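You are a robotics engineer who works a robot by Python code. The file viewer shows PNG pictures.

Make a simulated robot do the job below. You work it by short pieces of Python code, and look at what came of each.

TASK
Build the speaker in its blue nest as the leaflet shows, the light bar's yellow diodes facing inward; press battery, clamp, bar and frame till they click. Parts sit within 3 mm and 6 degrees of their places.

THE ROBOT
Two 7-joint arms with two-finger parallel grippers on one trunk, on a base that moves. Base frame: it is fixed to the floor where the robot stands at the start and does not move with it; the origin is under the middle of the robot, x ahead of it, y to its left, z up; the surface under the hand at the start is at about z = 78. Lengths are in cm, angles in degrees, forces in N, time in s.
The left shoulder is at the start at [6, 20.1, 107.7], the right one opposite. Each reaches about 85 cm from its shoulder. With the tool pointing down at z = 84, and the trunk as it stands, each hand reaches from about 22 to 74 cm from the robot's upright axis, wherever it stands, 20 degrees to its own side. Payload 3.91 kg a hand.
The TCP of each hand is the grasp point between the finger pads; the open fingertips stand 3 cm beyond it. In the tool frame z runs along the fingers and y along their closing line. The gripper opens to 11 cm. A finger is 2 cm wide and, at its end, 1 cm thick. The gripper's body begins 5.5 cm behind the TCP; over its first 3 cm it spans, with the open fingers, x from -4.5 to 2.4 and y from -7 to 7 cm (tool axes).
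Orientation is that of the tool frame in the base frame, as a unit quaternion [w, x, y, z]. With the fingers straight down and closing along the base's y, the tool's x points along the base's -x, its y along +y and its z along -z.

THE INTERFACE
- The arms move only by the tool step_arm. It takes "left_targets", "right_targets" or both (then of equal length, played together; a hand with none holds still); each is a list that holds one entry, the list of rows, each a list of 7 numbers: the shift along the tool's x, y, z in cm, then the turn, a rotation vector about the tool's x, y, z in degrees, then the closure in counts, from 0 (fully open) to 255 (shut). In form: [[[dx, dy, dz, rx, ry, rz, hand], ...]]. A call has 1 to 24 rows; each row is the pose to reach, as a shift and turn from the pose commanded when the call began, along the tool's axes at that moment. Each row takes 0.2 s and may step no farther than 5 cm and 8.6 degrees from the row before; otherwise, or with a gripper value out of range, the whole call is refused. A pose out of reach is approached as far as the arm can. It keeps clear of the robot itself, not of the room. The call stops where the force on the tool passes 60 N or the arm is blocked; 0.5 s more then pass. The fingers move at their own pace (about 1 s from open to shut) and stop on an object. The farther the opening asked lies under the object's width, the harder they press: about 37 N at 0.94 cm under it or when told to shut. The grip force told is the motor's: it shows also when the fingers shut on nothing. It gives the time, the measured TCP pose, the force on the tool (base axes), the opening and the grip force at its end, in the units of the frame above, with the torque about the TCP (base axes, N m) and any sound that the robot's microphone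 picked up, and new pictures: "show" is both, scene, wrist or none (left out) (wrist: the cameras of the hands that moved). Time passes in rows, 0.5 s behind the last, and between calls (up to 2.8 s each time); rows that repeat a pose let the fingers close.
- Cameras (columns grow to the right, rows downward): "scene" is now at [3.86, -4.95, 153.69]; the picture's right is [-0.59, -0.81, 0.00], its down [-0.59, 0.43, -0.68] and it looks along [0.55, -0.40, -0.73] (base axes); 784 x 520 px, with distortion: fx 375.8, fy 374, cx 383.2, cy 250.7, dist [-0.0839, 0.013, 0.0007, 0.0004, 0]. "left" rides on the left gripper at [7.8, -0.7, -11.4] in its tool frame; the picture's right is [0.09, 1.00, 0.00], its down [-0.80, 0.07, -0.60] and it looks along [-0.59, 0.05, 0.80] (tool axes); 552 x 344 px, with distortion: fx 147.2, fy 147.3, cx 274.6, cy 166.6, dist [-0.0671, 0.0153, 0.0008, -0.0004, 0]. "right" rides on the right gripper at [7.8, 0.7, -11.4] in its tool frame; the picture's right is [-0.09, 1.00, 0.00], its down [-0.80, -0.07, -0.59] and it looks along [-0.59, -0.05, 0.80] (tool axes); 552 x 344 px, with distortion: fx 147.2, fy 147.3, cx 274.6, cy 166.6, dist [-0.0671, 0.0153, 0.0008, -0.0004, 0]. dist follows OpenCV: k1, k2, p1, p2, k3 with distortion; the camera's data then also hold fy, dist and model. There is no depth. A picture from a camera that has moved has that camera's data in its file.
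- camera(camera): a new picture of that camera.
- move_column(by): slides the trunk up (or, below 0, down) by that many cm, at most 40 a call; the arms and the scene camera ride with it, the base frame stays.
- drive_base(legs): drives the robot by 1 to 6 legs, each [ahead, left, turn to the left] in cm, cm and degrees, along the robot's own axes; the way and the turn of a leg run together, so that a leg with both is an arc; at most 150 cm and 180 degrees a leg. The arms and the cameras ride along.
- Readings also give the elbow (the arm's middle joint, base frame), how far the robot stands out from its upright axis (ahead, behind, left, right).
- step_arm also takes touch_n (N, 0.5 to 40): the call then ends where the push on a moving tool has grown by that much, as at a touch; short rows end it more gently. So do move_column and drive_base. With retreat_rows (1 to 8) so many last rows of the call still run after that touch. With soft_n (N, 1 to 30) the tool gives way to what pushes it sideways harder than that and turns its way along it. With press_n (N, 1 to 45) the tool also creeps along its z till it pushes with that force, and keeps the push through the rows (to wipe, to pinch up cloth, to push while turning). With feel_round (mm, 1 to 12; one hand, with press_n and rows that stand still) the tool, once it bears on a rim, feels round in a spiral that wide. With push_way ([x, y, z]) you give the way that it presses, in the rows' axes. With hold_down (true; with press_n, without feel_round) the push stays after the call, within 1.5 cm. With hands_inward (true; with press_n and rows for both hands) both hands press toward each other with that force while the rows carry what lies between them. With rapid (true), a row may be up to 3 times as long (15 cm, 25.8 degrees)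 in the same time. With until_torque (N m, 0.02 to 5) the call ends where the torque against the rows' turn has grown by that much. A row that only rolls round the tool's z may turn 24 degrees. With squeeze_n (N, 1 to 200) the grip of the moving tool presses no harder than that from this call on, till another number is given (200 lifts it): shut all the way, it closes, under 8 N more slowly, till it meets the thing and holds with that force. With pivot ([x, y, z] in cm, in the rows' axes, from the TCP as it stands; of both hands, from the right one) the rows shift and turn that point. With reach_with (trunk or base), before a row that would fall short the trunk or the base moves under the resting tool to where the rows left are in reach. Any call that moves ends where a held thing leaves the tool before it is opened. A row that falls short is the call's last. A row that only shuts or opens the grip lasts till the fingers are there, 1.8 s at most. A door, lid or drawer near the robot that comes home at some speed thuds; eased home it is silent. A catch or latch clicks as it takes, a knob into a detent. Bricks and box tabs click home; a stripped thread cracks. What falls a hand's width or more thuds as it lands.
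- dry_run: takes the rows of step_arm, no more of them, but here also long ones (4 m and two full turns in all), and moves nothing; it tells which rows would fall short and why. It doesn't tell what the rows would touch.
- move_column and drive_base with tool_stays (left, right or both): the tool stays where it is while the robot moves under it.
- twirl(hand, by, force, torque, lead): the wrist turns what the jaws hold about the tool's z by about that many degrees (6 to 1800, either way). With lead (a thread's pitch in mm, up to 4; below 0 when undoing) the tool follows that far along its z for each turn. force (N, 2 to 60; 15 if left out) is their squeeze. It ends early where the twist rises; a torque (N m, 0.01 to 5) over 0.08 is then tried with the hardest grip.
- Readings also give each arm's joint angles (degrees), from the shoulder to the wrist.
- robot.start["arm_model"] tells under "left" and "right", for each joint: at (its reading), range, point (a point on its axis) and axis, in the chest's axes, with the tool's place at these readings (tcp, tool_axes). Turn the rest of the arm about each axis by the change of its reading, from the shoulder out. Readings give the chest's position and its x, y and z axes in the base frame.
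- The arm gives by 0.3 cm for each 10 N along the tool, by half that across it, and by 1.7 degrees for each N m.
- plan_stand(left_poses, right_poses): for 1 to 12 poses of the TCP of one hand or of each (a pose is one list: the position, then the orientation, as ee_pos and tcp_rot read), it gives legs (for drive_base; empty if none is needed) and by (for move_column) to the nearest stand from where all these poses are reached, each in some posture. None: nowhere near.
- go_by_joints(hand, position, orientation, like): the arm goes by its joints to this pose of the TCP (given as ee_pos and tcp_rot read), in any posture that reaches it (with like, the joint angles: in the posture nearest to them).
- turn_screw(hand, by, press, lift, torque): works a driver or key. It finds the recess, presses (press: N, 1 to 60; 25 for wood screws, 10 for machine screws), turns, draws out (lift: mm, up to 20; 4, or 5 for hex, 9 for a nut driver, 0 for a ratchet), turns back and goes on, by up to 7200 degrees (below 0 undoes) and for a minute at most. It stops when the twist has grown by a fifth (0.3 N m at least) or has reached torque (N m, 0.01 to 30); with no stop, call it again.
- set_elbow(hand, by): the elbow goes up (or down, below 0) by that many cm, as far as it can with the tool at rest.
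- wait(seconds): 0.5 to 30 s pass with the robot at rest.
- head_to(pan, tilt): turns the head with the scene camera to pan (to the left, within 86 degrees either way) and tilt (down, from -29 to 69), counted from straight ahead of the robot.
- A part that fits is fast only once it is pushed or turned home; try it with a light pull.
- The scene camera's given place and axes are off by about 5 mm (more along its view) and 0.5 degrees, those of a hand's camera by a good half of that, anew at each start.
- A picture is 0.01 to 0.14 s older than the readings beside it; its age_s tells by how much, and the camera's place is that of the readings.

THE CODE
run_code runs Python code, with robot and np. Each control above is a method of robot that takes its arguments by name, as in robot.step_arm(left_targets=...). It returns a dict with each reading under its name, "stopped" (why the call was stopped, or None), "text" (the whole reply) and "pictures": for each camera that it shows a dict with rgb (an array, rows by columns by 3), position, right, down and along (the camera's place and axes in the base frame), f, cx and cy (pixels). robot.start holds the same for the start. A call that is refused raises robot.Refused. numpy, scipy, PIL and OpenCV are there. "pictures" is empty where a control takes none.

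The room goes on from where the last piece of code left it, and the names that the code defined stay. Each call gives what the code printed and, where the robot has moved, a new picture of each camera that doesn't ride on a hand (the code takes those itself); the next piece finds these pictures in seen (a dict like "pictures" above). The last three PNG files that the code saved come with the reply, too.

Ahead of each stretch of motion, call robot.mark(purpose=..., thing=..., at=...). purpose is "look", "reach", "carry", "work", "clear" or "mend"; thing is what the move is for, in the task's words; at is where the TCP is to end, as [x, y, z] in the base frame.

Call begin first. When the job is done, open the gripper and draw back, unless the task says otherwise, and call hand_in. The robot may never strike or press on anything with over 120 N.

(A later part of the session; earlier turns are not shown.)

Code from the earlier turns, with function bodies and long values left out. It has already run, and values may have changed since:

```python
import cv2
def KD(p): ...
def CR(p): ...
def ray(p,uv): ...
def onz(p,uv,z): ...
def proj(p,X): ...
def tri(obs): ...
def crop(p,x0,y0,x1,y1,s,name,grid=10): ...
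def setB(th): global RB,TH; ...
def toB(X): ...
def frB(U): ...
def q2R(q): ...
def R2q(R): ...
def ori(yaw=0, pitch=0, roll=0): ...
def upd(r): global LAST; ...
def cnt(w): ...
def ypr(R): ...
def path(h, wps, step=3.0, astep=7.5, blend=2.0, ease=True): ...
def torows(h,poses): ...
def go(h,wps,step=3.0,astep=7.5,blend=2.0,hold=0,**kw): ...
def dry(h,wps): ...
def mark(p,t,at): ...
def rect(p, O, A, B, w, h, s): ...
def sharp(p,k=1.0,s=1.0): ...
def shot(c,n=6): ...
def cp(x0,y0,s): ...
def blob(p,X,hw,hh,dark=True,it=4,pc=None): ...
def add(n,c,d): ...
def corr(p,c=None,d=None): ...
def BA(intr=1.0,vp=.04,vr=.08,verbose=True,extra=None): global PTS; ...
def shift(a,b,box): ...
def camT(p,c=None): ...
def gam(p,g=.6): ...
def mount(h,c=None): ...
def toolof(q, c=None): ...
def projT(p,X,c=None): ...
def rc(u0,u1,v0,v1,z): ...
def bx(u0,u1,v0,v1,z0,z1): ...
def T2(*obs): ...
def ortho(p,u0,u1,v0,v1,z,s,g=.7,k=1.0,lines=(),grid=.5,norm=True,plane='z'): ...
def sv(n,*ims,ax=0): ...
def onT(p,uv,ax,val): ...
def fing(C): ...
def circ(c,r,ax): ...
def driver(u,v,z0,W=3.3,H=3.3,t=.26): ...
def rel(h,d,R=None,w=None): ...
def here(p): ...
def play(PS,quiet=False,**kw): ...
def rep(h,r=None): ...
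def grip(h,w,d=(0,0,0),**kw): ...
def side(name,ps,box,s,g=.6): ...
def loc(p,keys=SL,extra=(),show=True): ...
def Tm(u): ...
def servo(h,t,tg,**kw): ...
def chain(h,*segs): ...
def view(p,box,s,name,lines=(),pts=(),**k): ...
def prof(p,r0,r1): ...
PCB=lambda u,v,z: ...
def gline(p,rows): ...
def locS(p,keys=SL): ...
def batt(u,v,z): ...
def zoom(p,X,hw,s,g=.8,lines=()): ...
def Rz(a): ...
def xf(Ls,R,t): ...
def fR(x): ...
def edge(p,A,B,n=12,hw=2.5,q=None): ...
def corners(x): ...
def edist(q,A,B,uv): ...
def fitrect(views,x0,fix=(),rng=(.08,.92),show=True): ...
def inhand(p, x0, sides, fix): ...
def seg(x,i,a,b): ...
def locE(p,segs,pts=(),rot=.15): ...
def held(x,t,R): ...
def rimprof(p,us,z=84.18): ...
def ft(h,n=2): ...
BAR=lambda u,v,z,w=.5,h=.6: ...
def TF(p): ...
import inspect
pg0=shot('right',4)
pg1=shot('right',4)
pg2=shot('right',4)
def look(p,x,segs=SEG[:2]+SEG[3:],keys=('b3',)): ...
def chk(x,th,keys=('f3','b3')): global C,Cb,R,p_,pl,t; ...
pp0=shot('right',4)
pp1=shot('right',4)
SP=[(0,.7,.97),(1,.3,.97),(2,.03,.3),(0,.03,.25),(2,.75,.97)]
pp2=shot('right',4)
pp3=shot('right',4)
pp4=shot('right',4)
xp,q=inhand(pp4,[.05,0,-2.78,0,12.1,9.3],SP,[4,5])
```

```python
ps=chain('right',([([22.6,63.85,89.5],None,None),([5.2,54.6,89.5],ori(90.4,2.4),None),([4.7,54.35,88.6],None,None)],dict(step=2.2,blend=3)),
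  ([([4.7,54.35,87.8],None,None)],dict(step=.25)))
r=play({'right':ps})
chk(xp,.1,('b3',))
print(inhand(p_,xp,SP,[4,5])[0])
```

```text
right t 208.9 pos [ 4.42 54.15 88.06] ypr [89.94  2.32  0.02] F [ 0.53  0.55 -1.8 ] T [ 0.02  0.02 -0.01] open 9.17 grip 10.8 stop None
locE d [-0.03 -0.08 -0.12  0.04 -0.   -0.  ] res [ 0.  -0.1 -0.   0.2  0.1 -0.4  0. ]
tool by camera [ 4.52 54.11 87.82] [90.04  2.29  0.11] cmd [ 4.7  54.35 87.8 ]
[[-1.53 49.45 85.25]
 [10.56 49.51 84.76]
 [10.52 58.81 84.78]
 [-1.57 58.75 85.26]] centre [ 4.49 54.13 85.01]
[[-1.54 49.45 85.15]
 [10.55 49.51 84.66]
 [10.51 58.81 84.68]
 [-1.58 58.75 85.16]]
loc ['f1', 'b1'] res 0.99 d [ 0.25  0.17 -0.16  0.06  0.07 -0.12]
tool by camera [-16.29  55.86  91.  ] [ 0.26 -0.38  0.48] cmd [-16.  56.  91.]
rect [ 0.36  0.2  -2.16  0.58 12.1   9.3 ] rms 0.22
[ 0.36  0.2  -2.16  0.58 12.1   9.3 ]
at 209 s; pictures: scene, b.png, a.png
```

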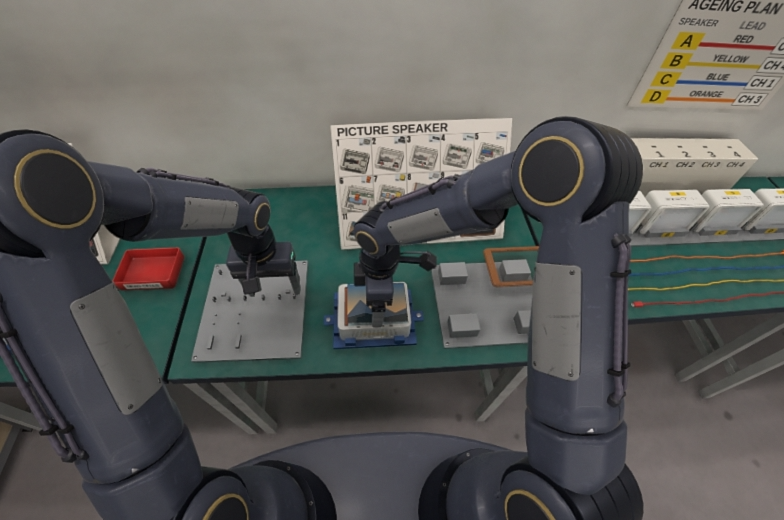

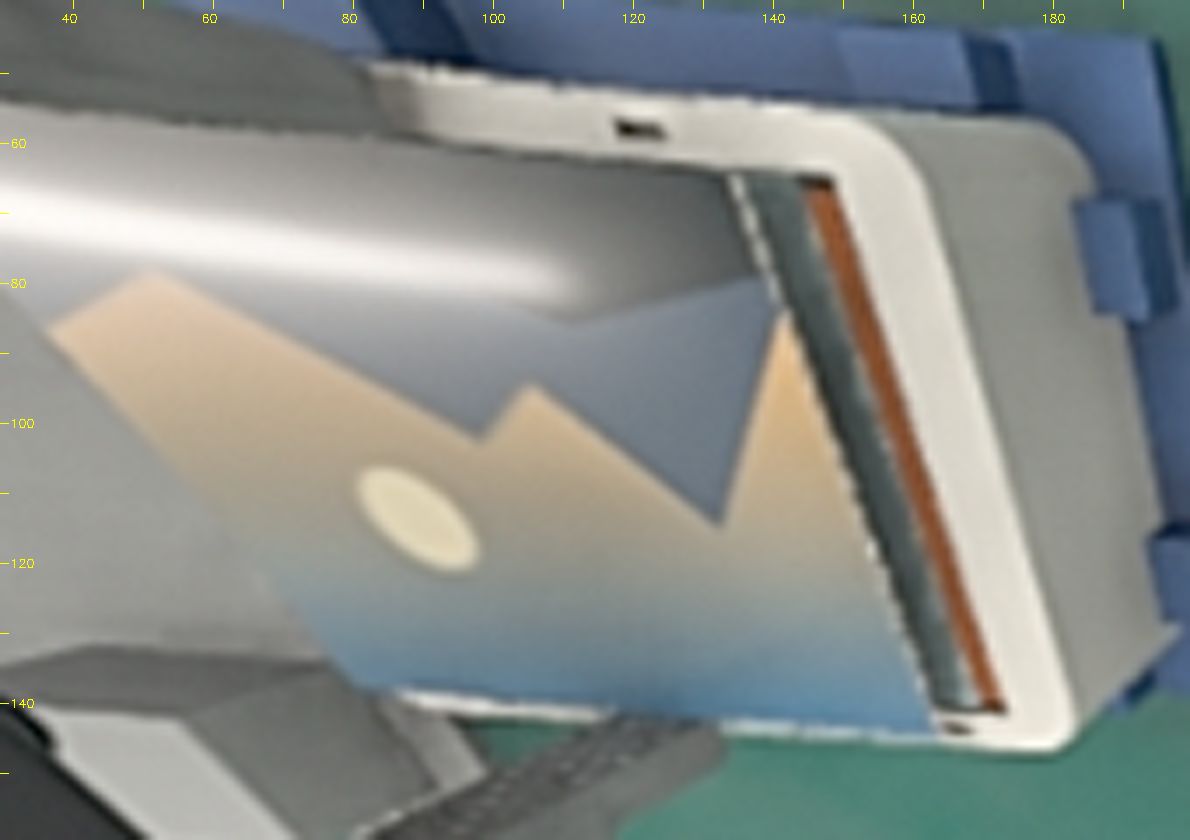

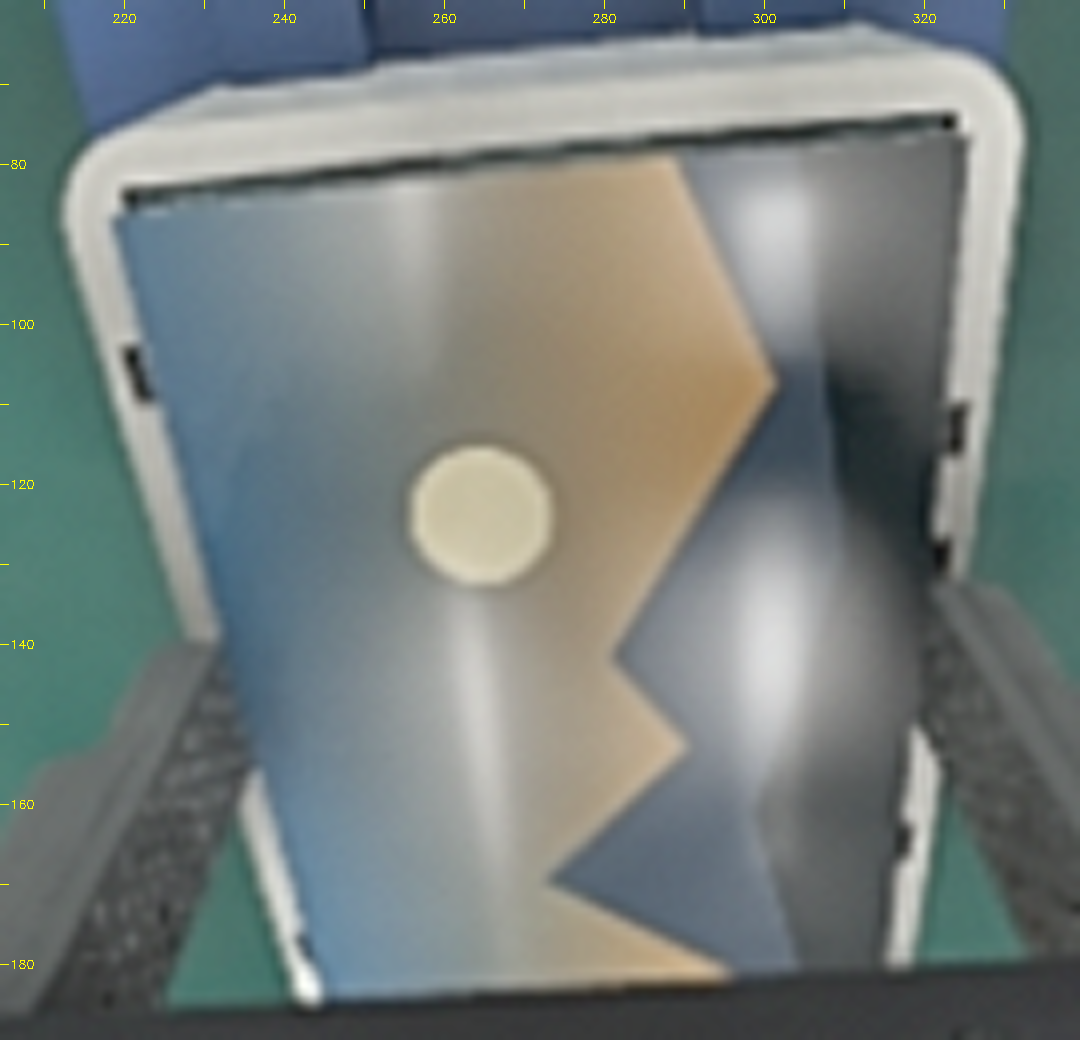

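```python
r=go('right',[([4.7,54.35,87.38],None,None)],step=.09,touch_n=3)
chk(xp,.1)
```

```text
right t 210.6 pos [ 4.57 54.27 87.43] ypr [89.94  2.32  0.02] F [-0.45 -0.74  0.6 ] T [ 0.02 -0.01  0.  ] open 9.17 grip 11.1 stop None
locE d [ 0.04 -0.05  0.05  0.02  0.05 -0.12] res [ 0.1 -0.1 -0.1  0.   0.1 -0.  -0.1  0.   0.1]
tool by camera [ 4.55 54.14 87.33] [90.06  2.2   0.13] cmd [ 4.7  54.35 87.38]
[[-1.49 49.48 84.75]
 [10.6  49.54 84.29]
 [10.55 58.84 84.31]
 [-1.54 58.78 84.77]] centre [ 4.53 54.16 84.53]
[[-1.5  49.48 84.65]
 [10.59 49.54 84.19]
 [10.55 58.84 84.21]
 [-1.54 58.78 84.67]]
loc ['f1'] res 0.01 d [-0.01  0.04  0.03 -0.01  0.   -0.01]
tool by camera [-16.03  55.91  90.79] [ 0.13 -0.31  0.46] cmd [-16.  56.  91.]
at 211 s; pictures: scene, b.png, a.png
```

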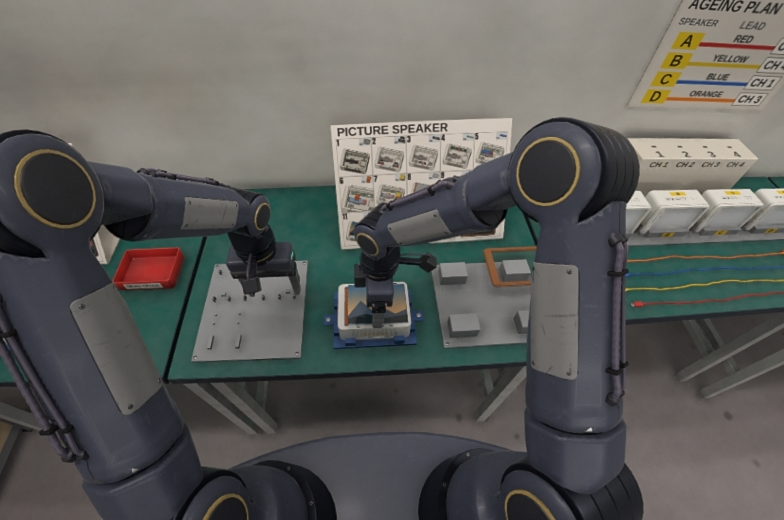

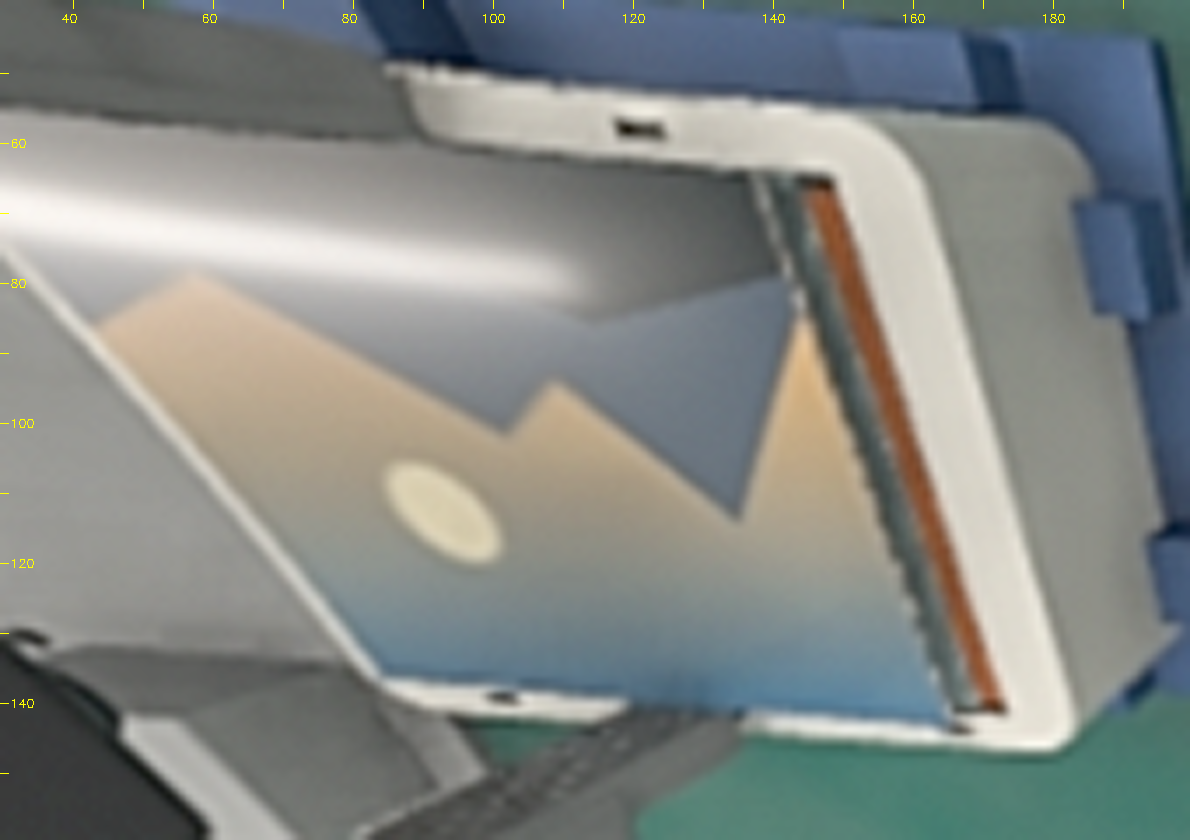

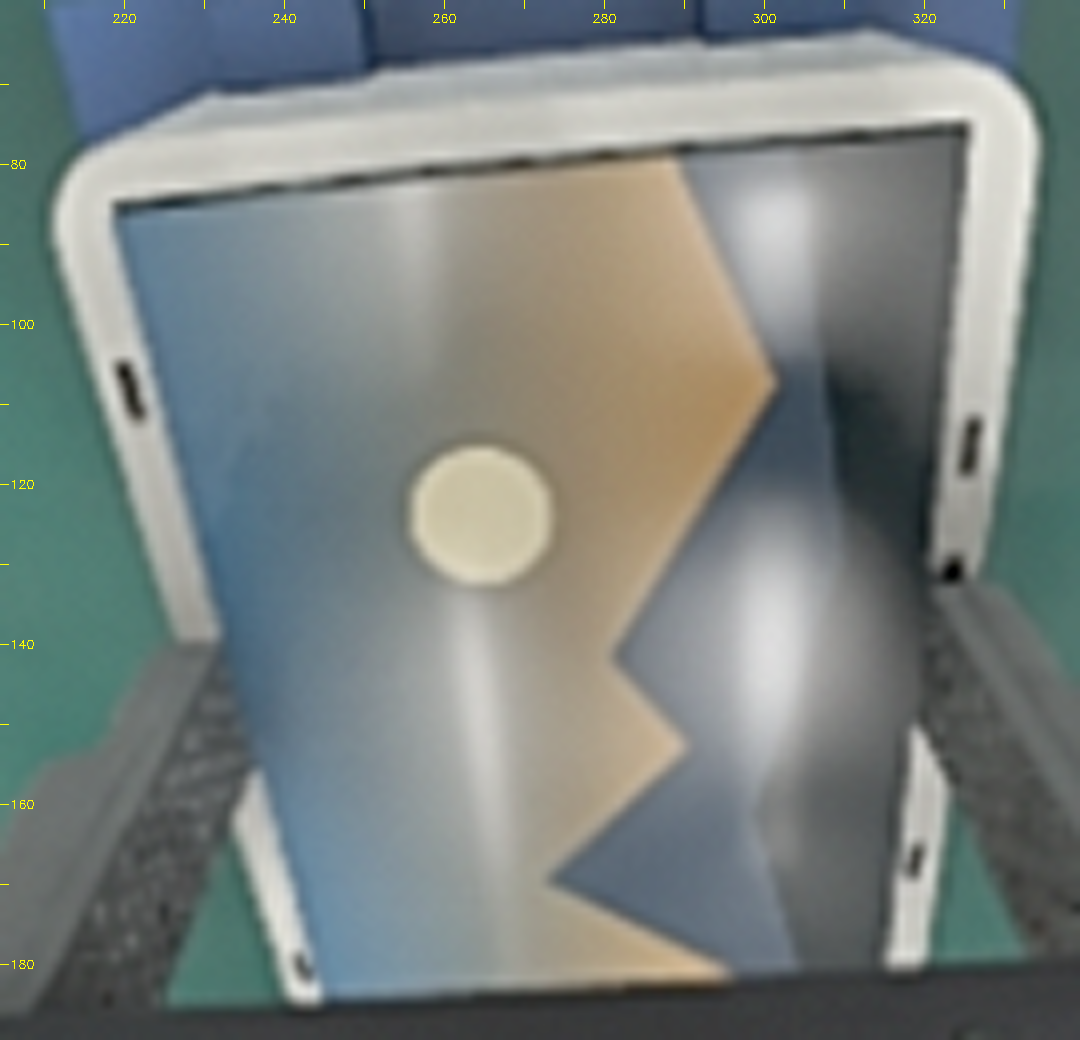

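```python
r=go('right',[([4.7,54.34,87.22],None,None)],step=.05,touch_n=3)
chk(xp,.1)
rimprof(p_,[9.8,9.3,6.2,2.0,1.5])
```

```text
right t 212.3 pos [ 4.5  54.17 87.28] ypr [89.94  2.32  0.02] F [-0.97 -0.53  1.2 ] T [-0.05  0.06 -0.04] open 9.17 grip 10.8 stop None
locE d [ 0.04  0.03 -0.06  0.    0.    0.03] res [ 0.  -0.  -0.   0.   0.1  0.   0.  -0.  -0. ]
tool by camera [ 4.53 54.13 87.17] [89.85  2.22  0.1 ] cmd [ 4.7  54.34 87.22]
[[-1.53 49.49 84.59]
 [10.56 49.5  84.12]
 [10.54 58.8  84.14]
 [-1.55 58.79 84.61]] centre [ 4.5  54.15 84.36]
[[-1.54 49.49 84.49]
 [10.55 49.5  84.02]
 [10.54 58.8  84.04]
 [-1.55 58.79 84.51]]
loc ['f1', 'b1'] res 0.18 d [ 0.4   0.34 -0.34 -0.02  0.01 -0.03]
tool by camera [-16.45  55.89  91.25] [ 0.15 -0.29  0.46] cmd [-16.  56.  91.]
[[ 9.8  -0.54 -0.01  0.53 -0.78 -0.23  0.55]
 [ 9.3  -0.43  0.22  0.65 -0.65 -0.1   0.55]
 [ 6.2  -0.73 -0.01  0.72 -0.69  0.02  0.71]
 [ 2.   -0.75 -0.01  0.74 -0.76 -0.05  0.71]
 [ 1.5  -0.73 -0.03  0.71 -0.77 -0.07  0.71]]
at 212 s; pictures: scene, b.png, a.png
```

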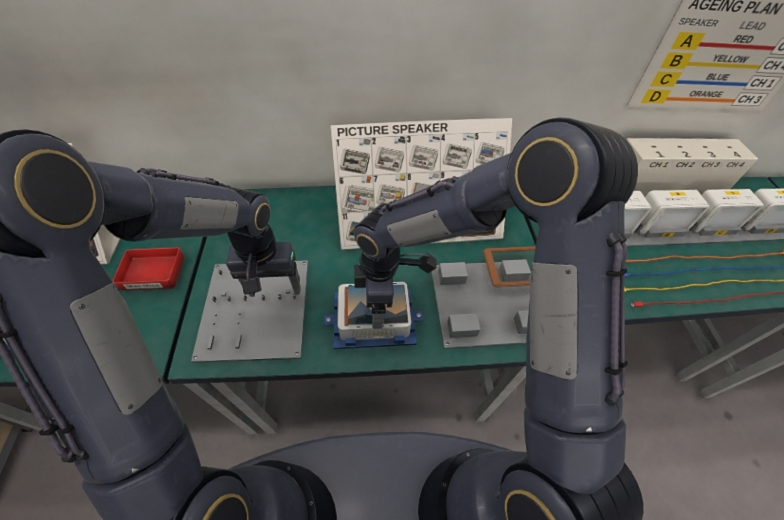

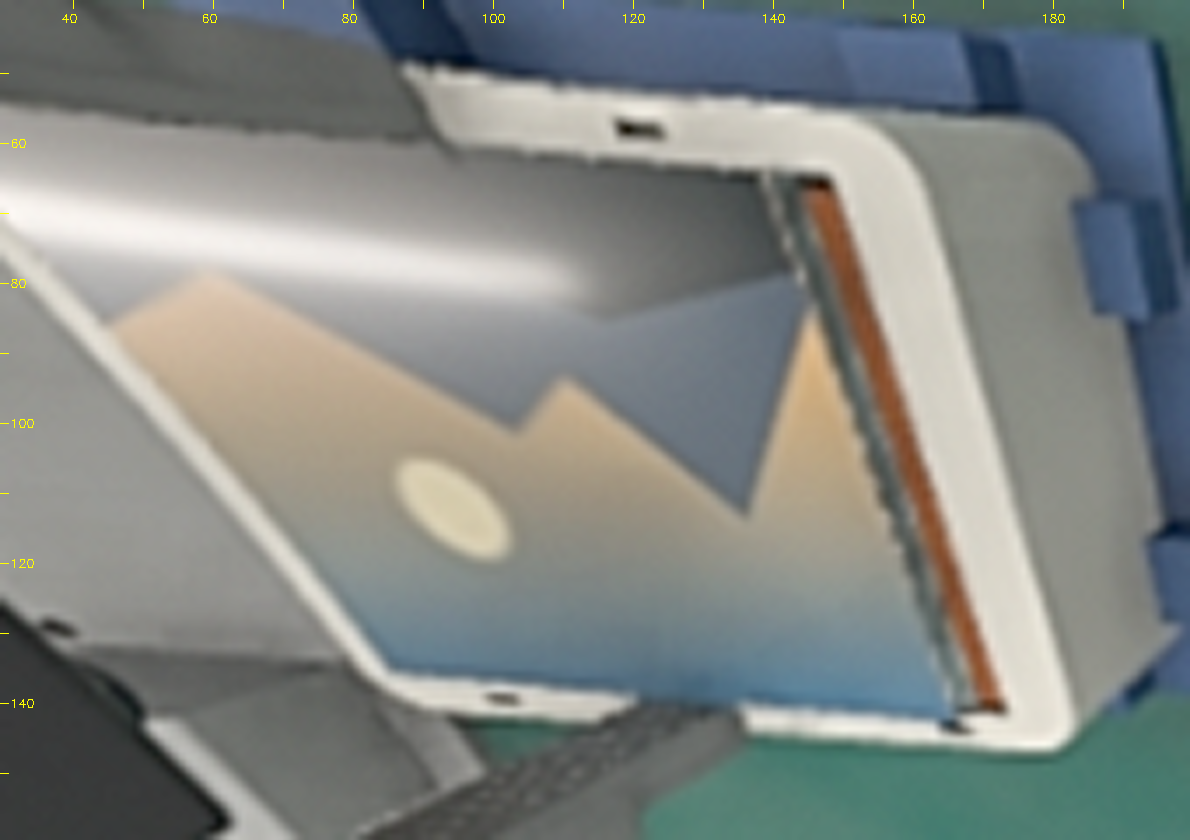

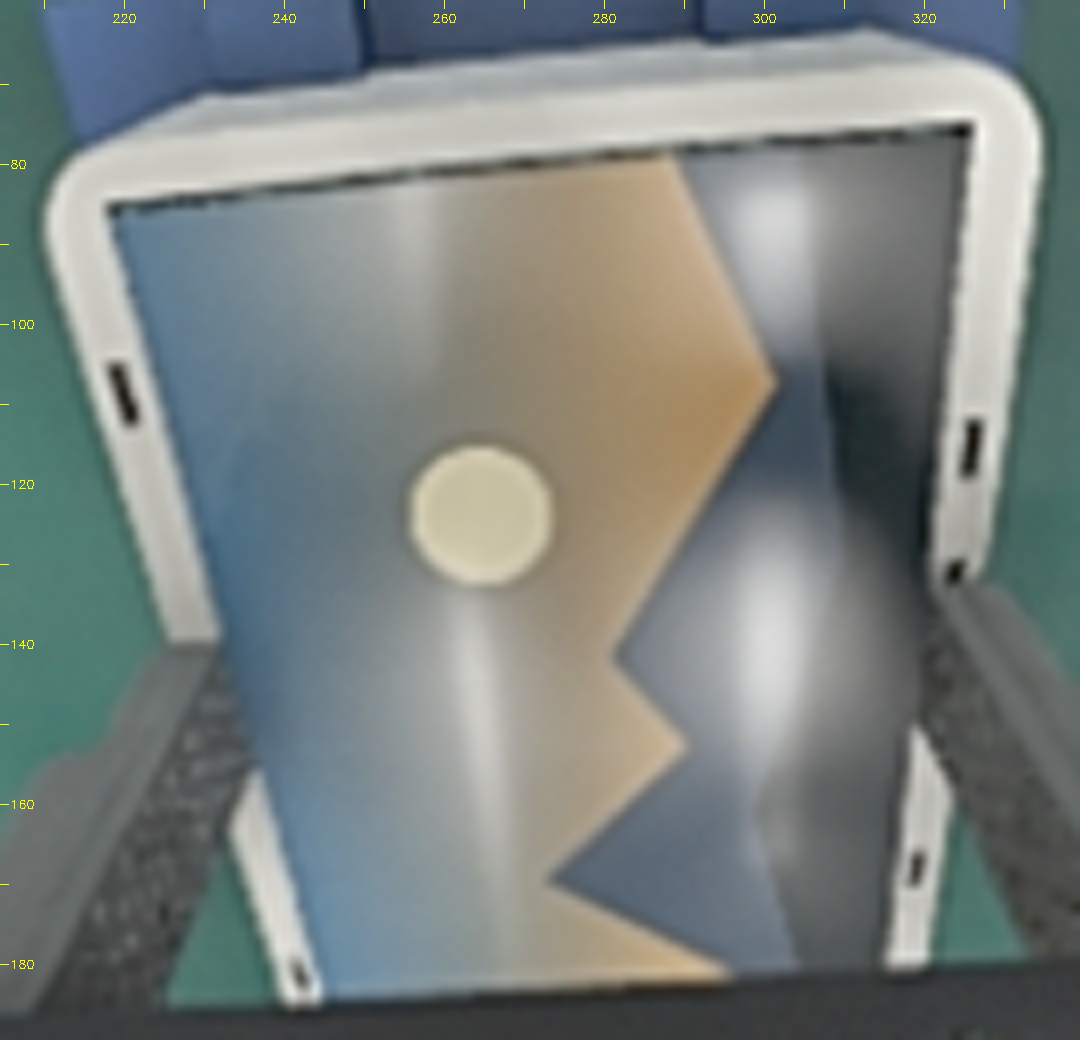

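```python
mark('clear','picture',[4.7,54.34,87.22])
r=grip('right',10.4)
chk(xp,.1)
rimprof(p_,[9.8,9.3,6.2,2.0,1.5])
```

```text
right t 213.1 pos [ 4.46 54.19 87.28] ypr [89.94  2.32  0.02] F [-0.56  1.06  2.1 ] T [ 0.    0.02 -0.03] open 10.45 grip 0.1 stop None
   >> left_mean force: [0.2, -0.06, -0.04]
   >> right_mean force: [0.56, -0.06, 1.86]
locE d [-0.04  0.02 -0.08  0.   -0.04  0.07] res [ 0.  -0.  -0.1  0.   0.   0.   0.1  0.  -0.1]
tool by camera [ 4.51 54.24 87.17] [89.8   2.18  0.12] cmd [ 4.7  54.34 87.22]
[[-1.55 49.6  84.58]
 [10.54 49.61 84.12]
 [10.53 58.91 84.14]
 [-1.56 58.9  84.6 ]] centre [ 4.49 54.26 84.36]
[[-1.56 49.6  84.48]
 [10.53 49.61 84.02]
 [10.53 58.91 84.04]
 [-1.56 58.9  84.5 ]]
loc ['f1', 'b1'] res 0.04 d [ 0.02  0.17  0.04 -0.05  0.01 -0.01]
tool by camera [-16.07  56.02  90.84] [ 0.13 -0.28  0.45] cmd [-16.  56.  91.]
[[ 9.8  -0.56  0.02  0.58 -0.81 -0.61  0.19]
 [ 9.3  -0.33 -0.07  0.26 -0.54 -0.13  0.41]
 [ 6.2  -0.72 -0.01  0.7  -0.69  0.02  0.71]
 [ 2.   -0.75  0.    0.75 -0.76 -0.02  0.74]
 [ 1.5  -0.75  0.01  0.76 -0.77 -0.02  0.75]]
at 213 s; pictures: scene, b.png, a.png
```

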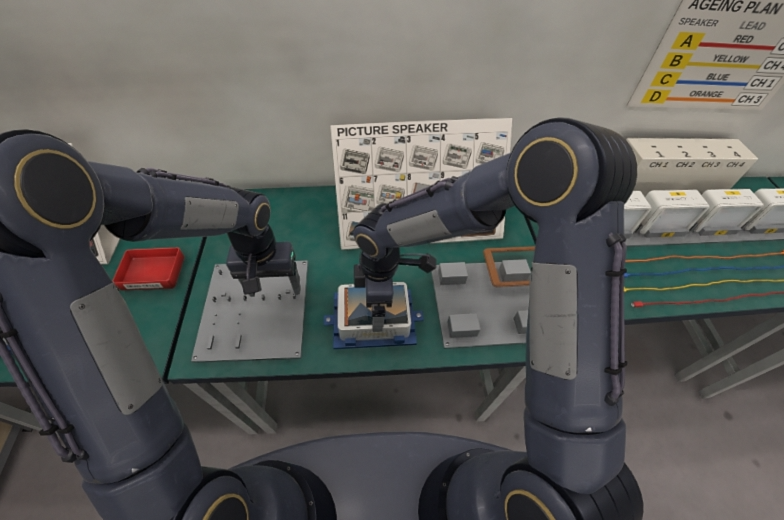

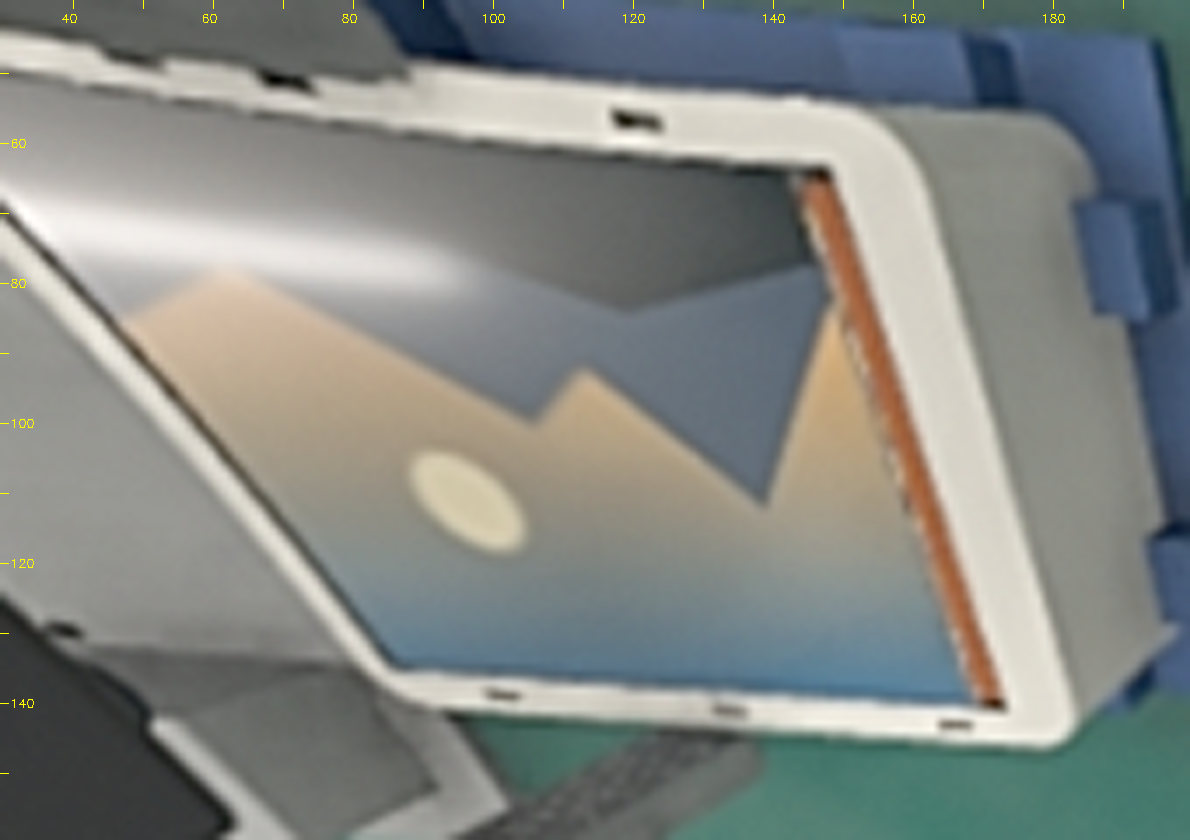

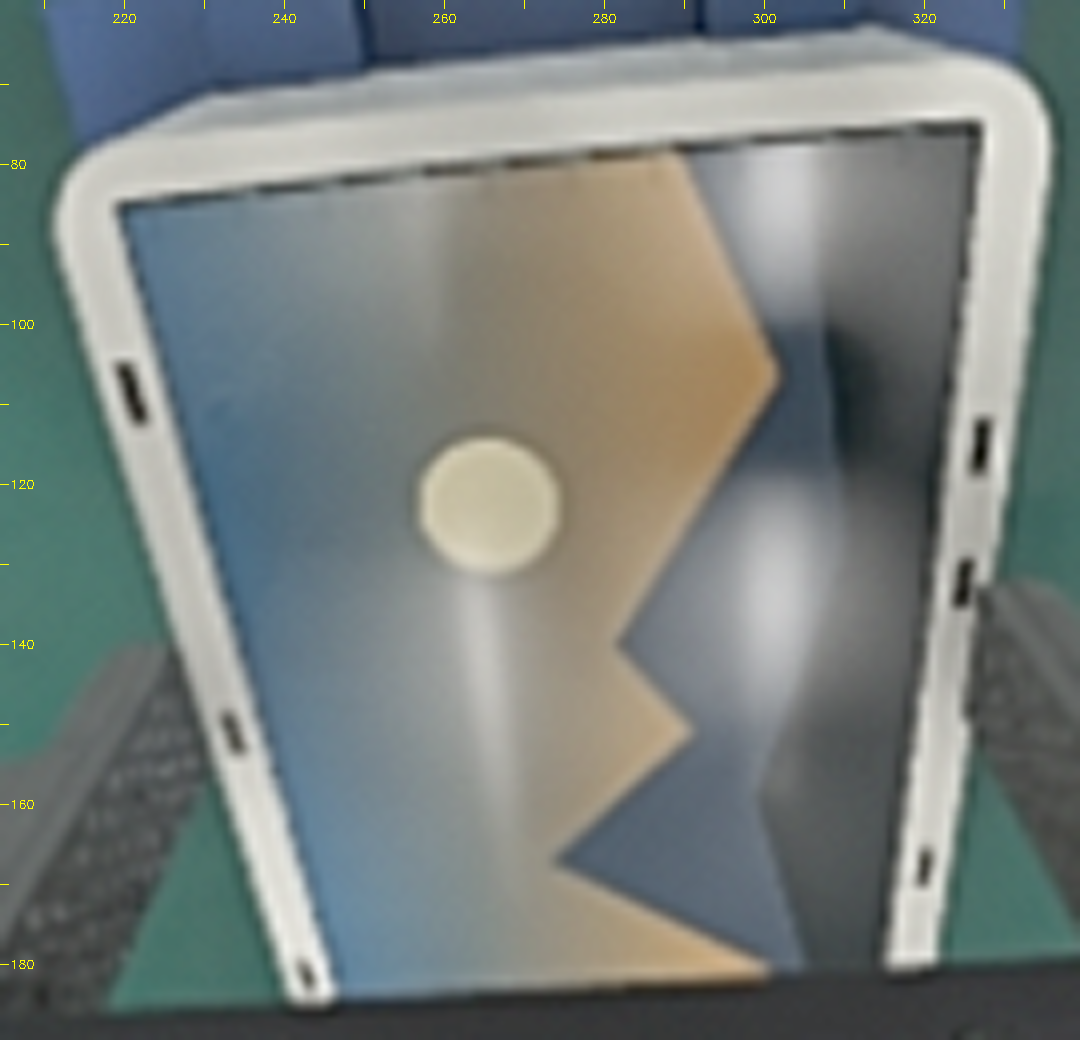

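```python
view(pg2,(60,60,230,200),7,'a.png')
view(pg0,(70,60,240,200),7,'b.png')
view(pp0,(180,0,350,80),7,'c.png')
```

```text
at 213 s; pictures: a.png, b.png, c.png
```

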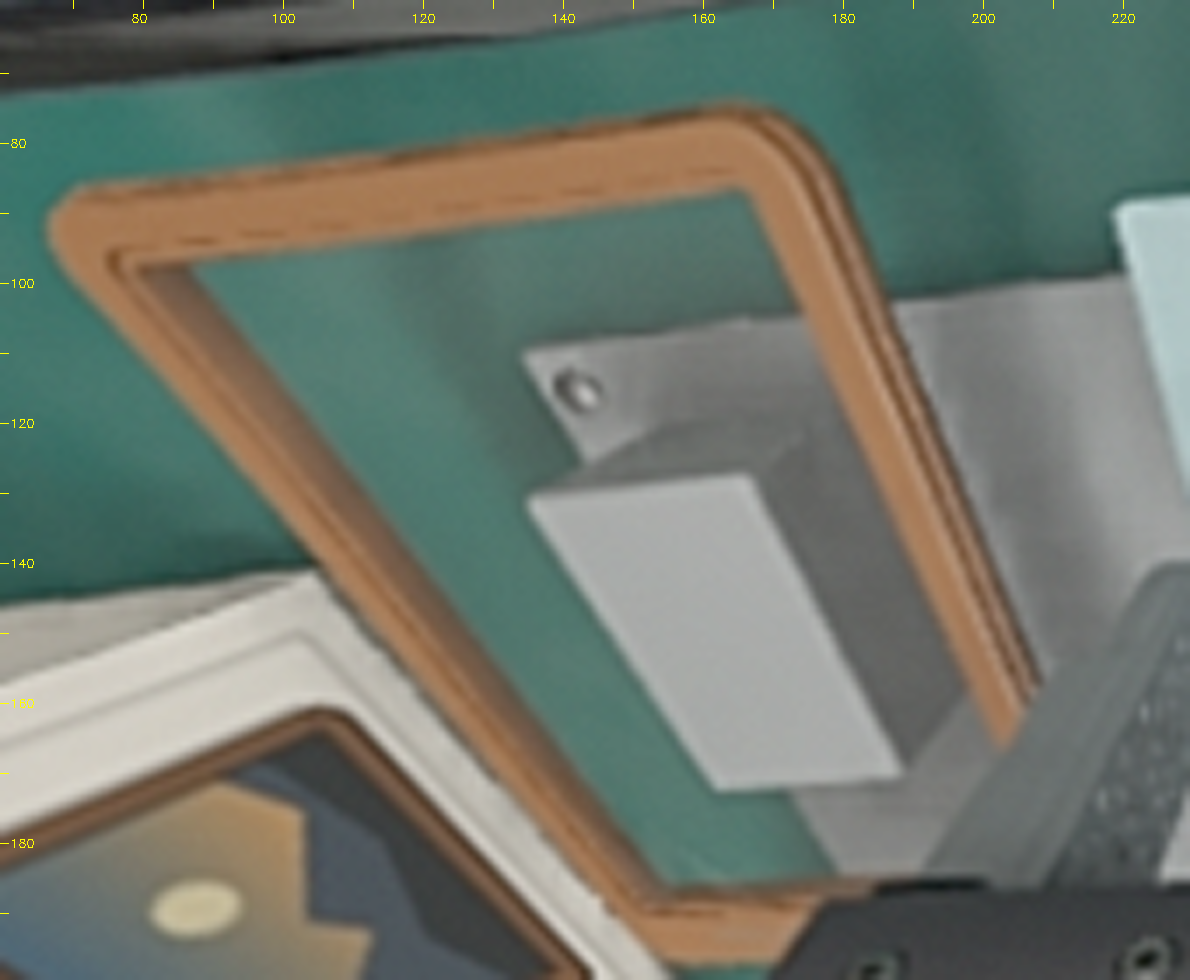

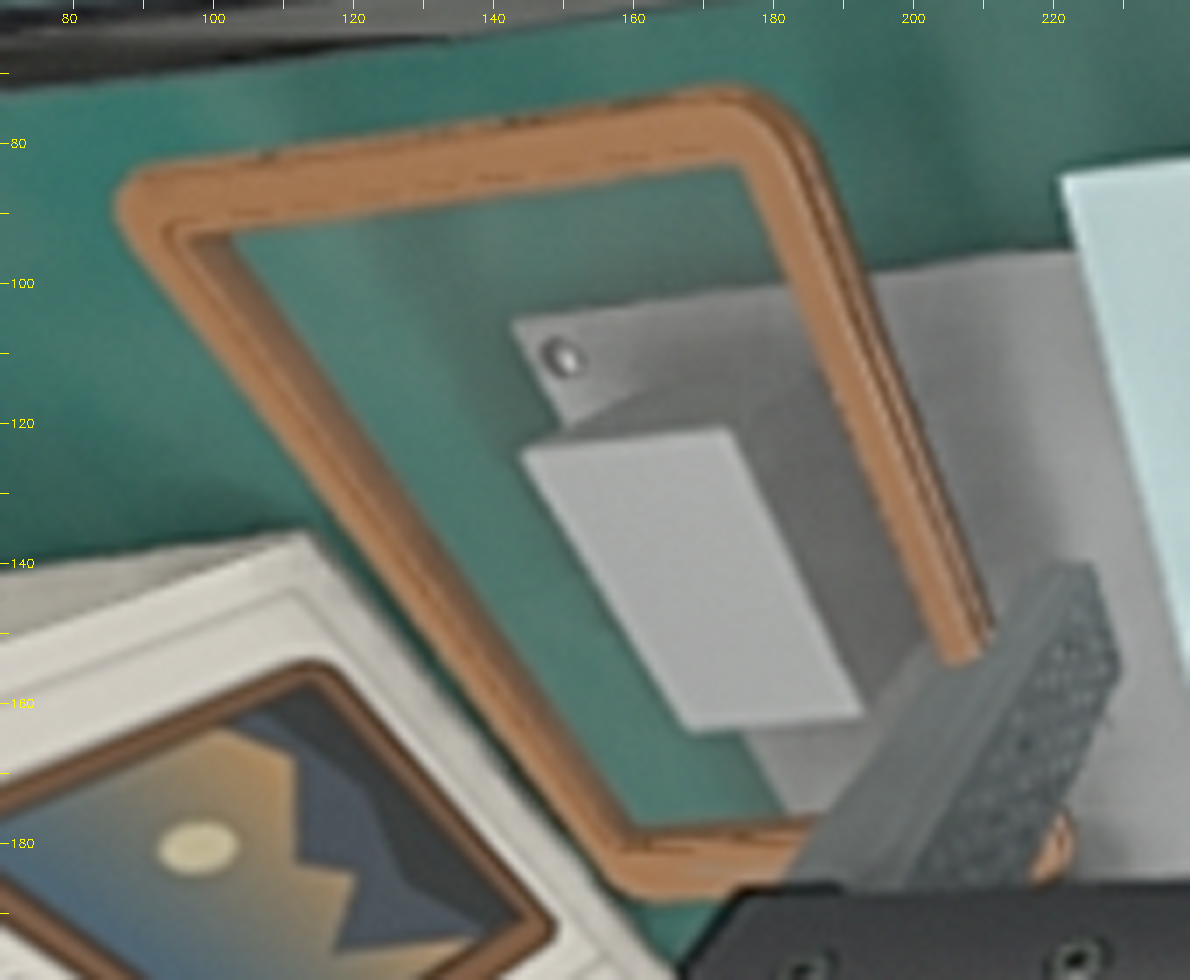

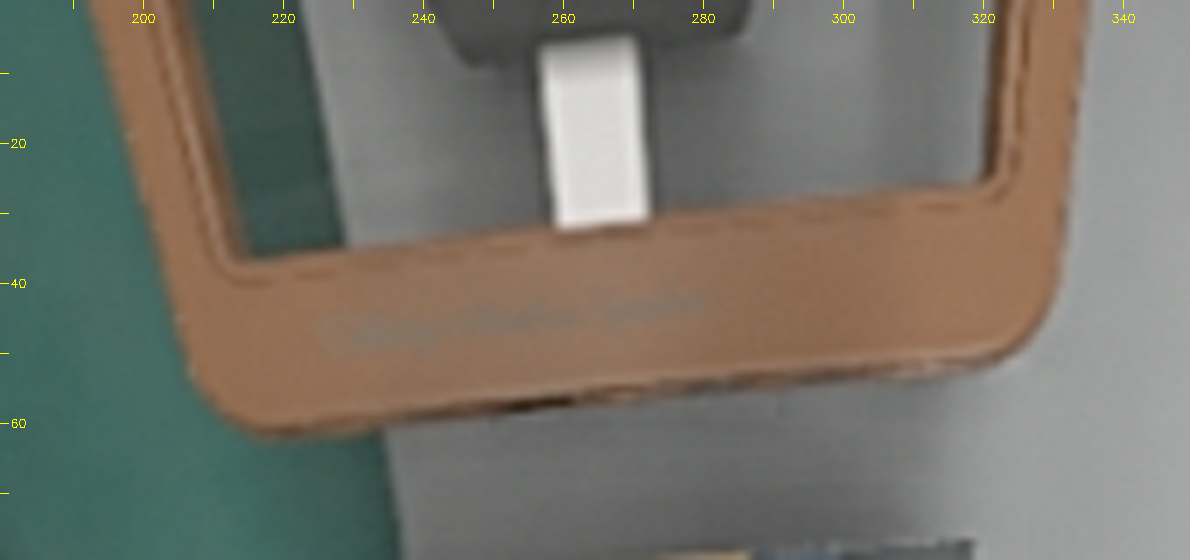

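```python
def vzray(p,uv):
    q=corr(p);d=RB.T@ray(q,np.array(uv,float)) if True else None
    o=toB(q['position']);return o,d
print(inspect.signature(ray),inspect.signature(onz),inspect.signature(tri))
def profv(p,u0,u1,v0,v1,z):
    q=corr(p);vs=np.arange(v0,v1,.01);X=np.array([[[u,v,z] for v in vs] for u in np.linspace(u0,u1,30)])
    uv=proj(q,frB(X)).astype(np.float32);return vs,cv2.remap(p['rgb'].astype(np.float32),uv[...,0],uv[...,1],cv2.INTER_CUBIC).mean(0)
ims=[]
for p,u0,u1 in[(pg0,39,43),(pg1,39,43),(pg2,39,43),(pp0,33,34.5),(pp1,33,34.5),(pp3,33,34.5),(pp4,33,34.5)]:
    vs,pr=profv(p,u0,u1,57,70,82.6);g=np.linalg.norm(np.gradient(pr,axis=0),axis=1)
    from scipy.ndimage import gaussian_filter1d as gf
    from scipy.signal import find_peaks
    g=gf(g,3);k,_=find_peaks(g,height=1.2);print(toB(corr(p)['position']),vs[k].round(2),g[k].round(1))
    ims.append(np.repeat(np.clip(pr*1.3,0,255).astype(np.uint8)[None],50,0))
sv('a.png',*ims)
sv('b.png',ortho(pg0,29.5,46.5,57,70,82.6,60))
sv('c.png',ortho(pp0,29.5,37,57,70,82.6,60),ortho(pp4,29.5,37,57,70,82.6,60),ax=1)
```

```text
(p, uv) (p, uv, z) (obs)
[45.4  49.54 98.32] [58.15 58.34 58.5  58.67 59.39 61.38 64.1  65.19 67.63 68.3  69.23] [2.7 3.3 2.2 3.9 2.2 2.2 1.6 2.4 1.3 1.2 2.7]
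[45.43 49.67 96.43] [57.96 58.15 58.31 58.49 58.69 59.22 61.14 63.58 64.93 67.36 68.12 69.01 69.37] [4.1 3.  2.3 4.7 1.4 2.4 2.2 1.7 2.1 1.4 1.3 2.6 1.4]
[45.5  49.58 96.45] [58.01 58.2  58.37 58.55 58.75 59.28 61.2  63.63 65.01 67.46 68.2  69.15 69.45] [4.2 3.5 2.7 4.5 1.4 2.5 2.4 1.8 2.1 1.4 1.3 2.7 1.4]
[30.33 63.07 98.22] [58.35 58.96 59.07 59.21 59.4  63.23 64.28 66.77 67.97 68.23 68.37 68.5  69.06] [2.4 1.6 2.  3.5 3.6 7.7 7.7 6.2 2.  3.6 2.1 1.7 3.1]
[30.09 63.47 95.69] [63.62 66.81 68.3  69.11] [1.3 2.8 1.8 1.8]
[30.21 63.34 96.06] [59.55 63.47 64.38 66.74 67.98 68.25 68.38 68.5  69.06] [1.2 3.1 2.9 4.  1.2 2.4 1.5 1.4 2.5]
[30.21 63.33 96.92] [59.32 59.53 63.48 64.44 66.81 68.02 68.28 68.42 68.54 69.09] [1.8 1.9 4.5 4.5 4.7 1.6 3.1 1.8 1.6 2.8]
at 213 s; pictures: a.png, b.png, c.png
```

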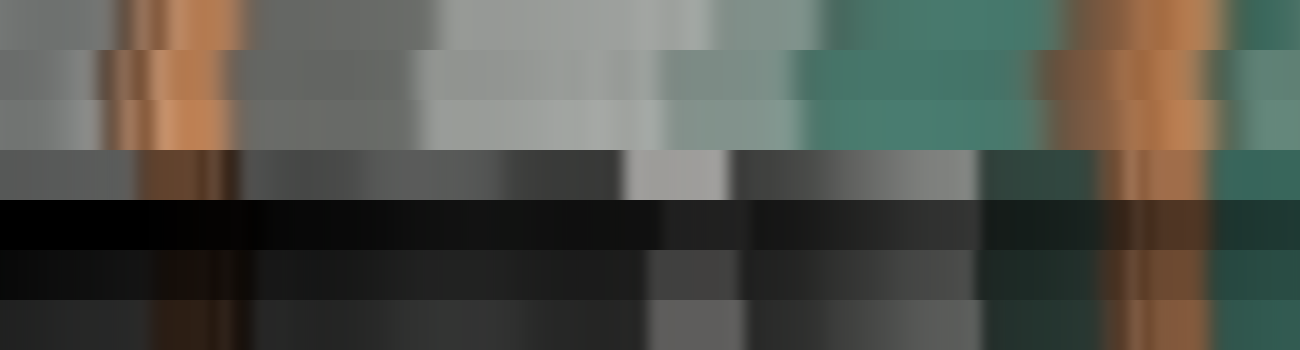

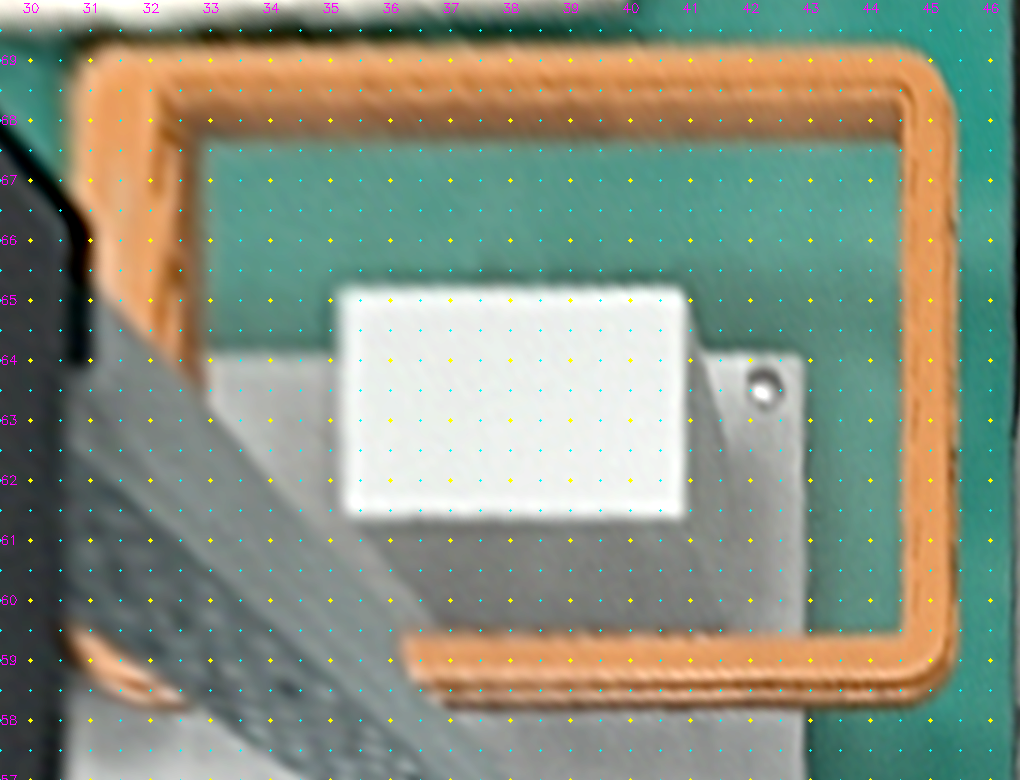

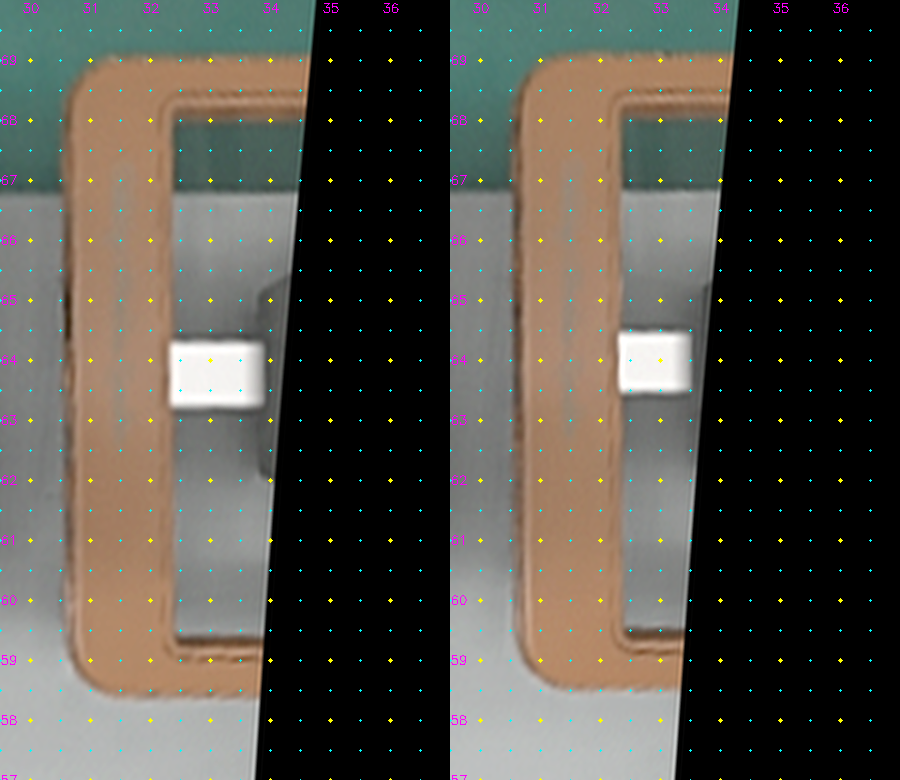

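```python
mark('reach','frame',[38.15,64.05,85.15])
ps=chain('right',([([4.7,54.34,88.2],None,None)],dict(step=.5,ease=False)),
  ([([5.2,54.5,90.3],None,None),([37.6,63.9,90.0],ori(90.3),11.1),([38.15,64.05,87.8],None,None)],dict(step=3,blend=3)),
  ([([38.15,64.05,86.6],None,None)],dict(step=.45)))
print(ps[-1][2])
r=play({'right':ps})
pf0=shot('right',4);here(pf0)
SF=[(0,.68,.9),(1,.12,.88),(2,.1,.32),(0,.1,.3),(2,.7,.9)]
x,q=inhand(pf0,[0,0,-4.1,0,14.8,10.8],SF,[4,5])
view(pf0,(180,40,400,200),5,'a.png')
pl=shot('left',6);loc(pl);view(pl,(0,30,220,160),6,'b.png')
```

```text
0.0
right t 218.0 pos [37.98 63.81 86.62] ypr [90.1   0.38 -0.16] F [ 0.51 -0.43 -0.6 ] T [-0.02  0.02 -0.04] open 10.73 grip 0.0 stop None
tool by camera [37.98 63.78 86.53] [90.14  0.24 -0.02] cmd [38.15 64.05 86.6 ]
rect [-0.04  0.07 -4.11  0.18 14.8  10.8 ] rms 0.32
loc ['f2', 'f3'] res 0.12 d [-0.07  0.12  0.1  -0.03  0.04 -0.04]
tool by camera [-15.91  56.01  90.79] [ 0.17 -0.29  0.4 ] cmd [-16.  56.  91.]
at 218 s; pictures: scene, a.png, b.png
```

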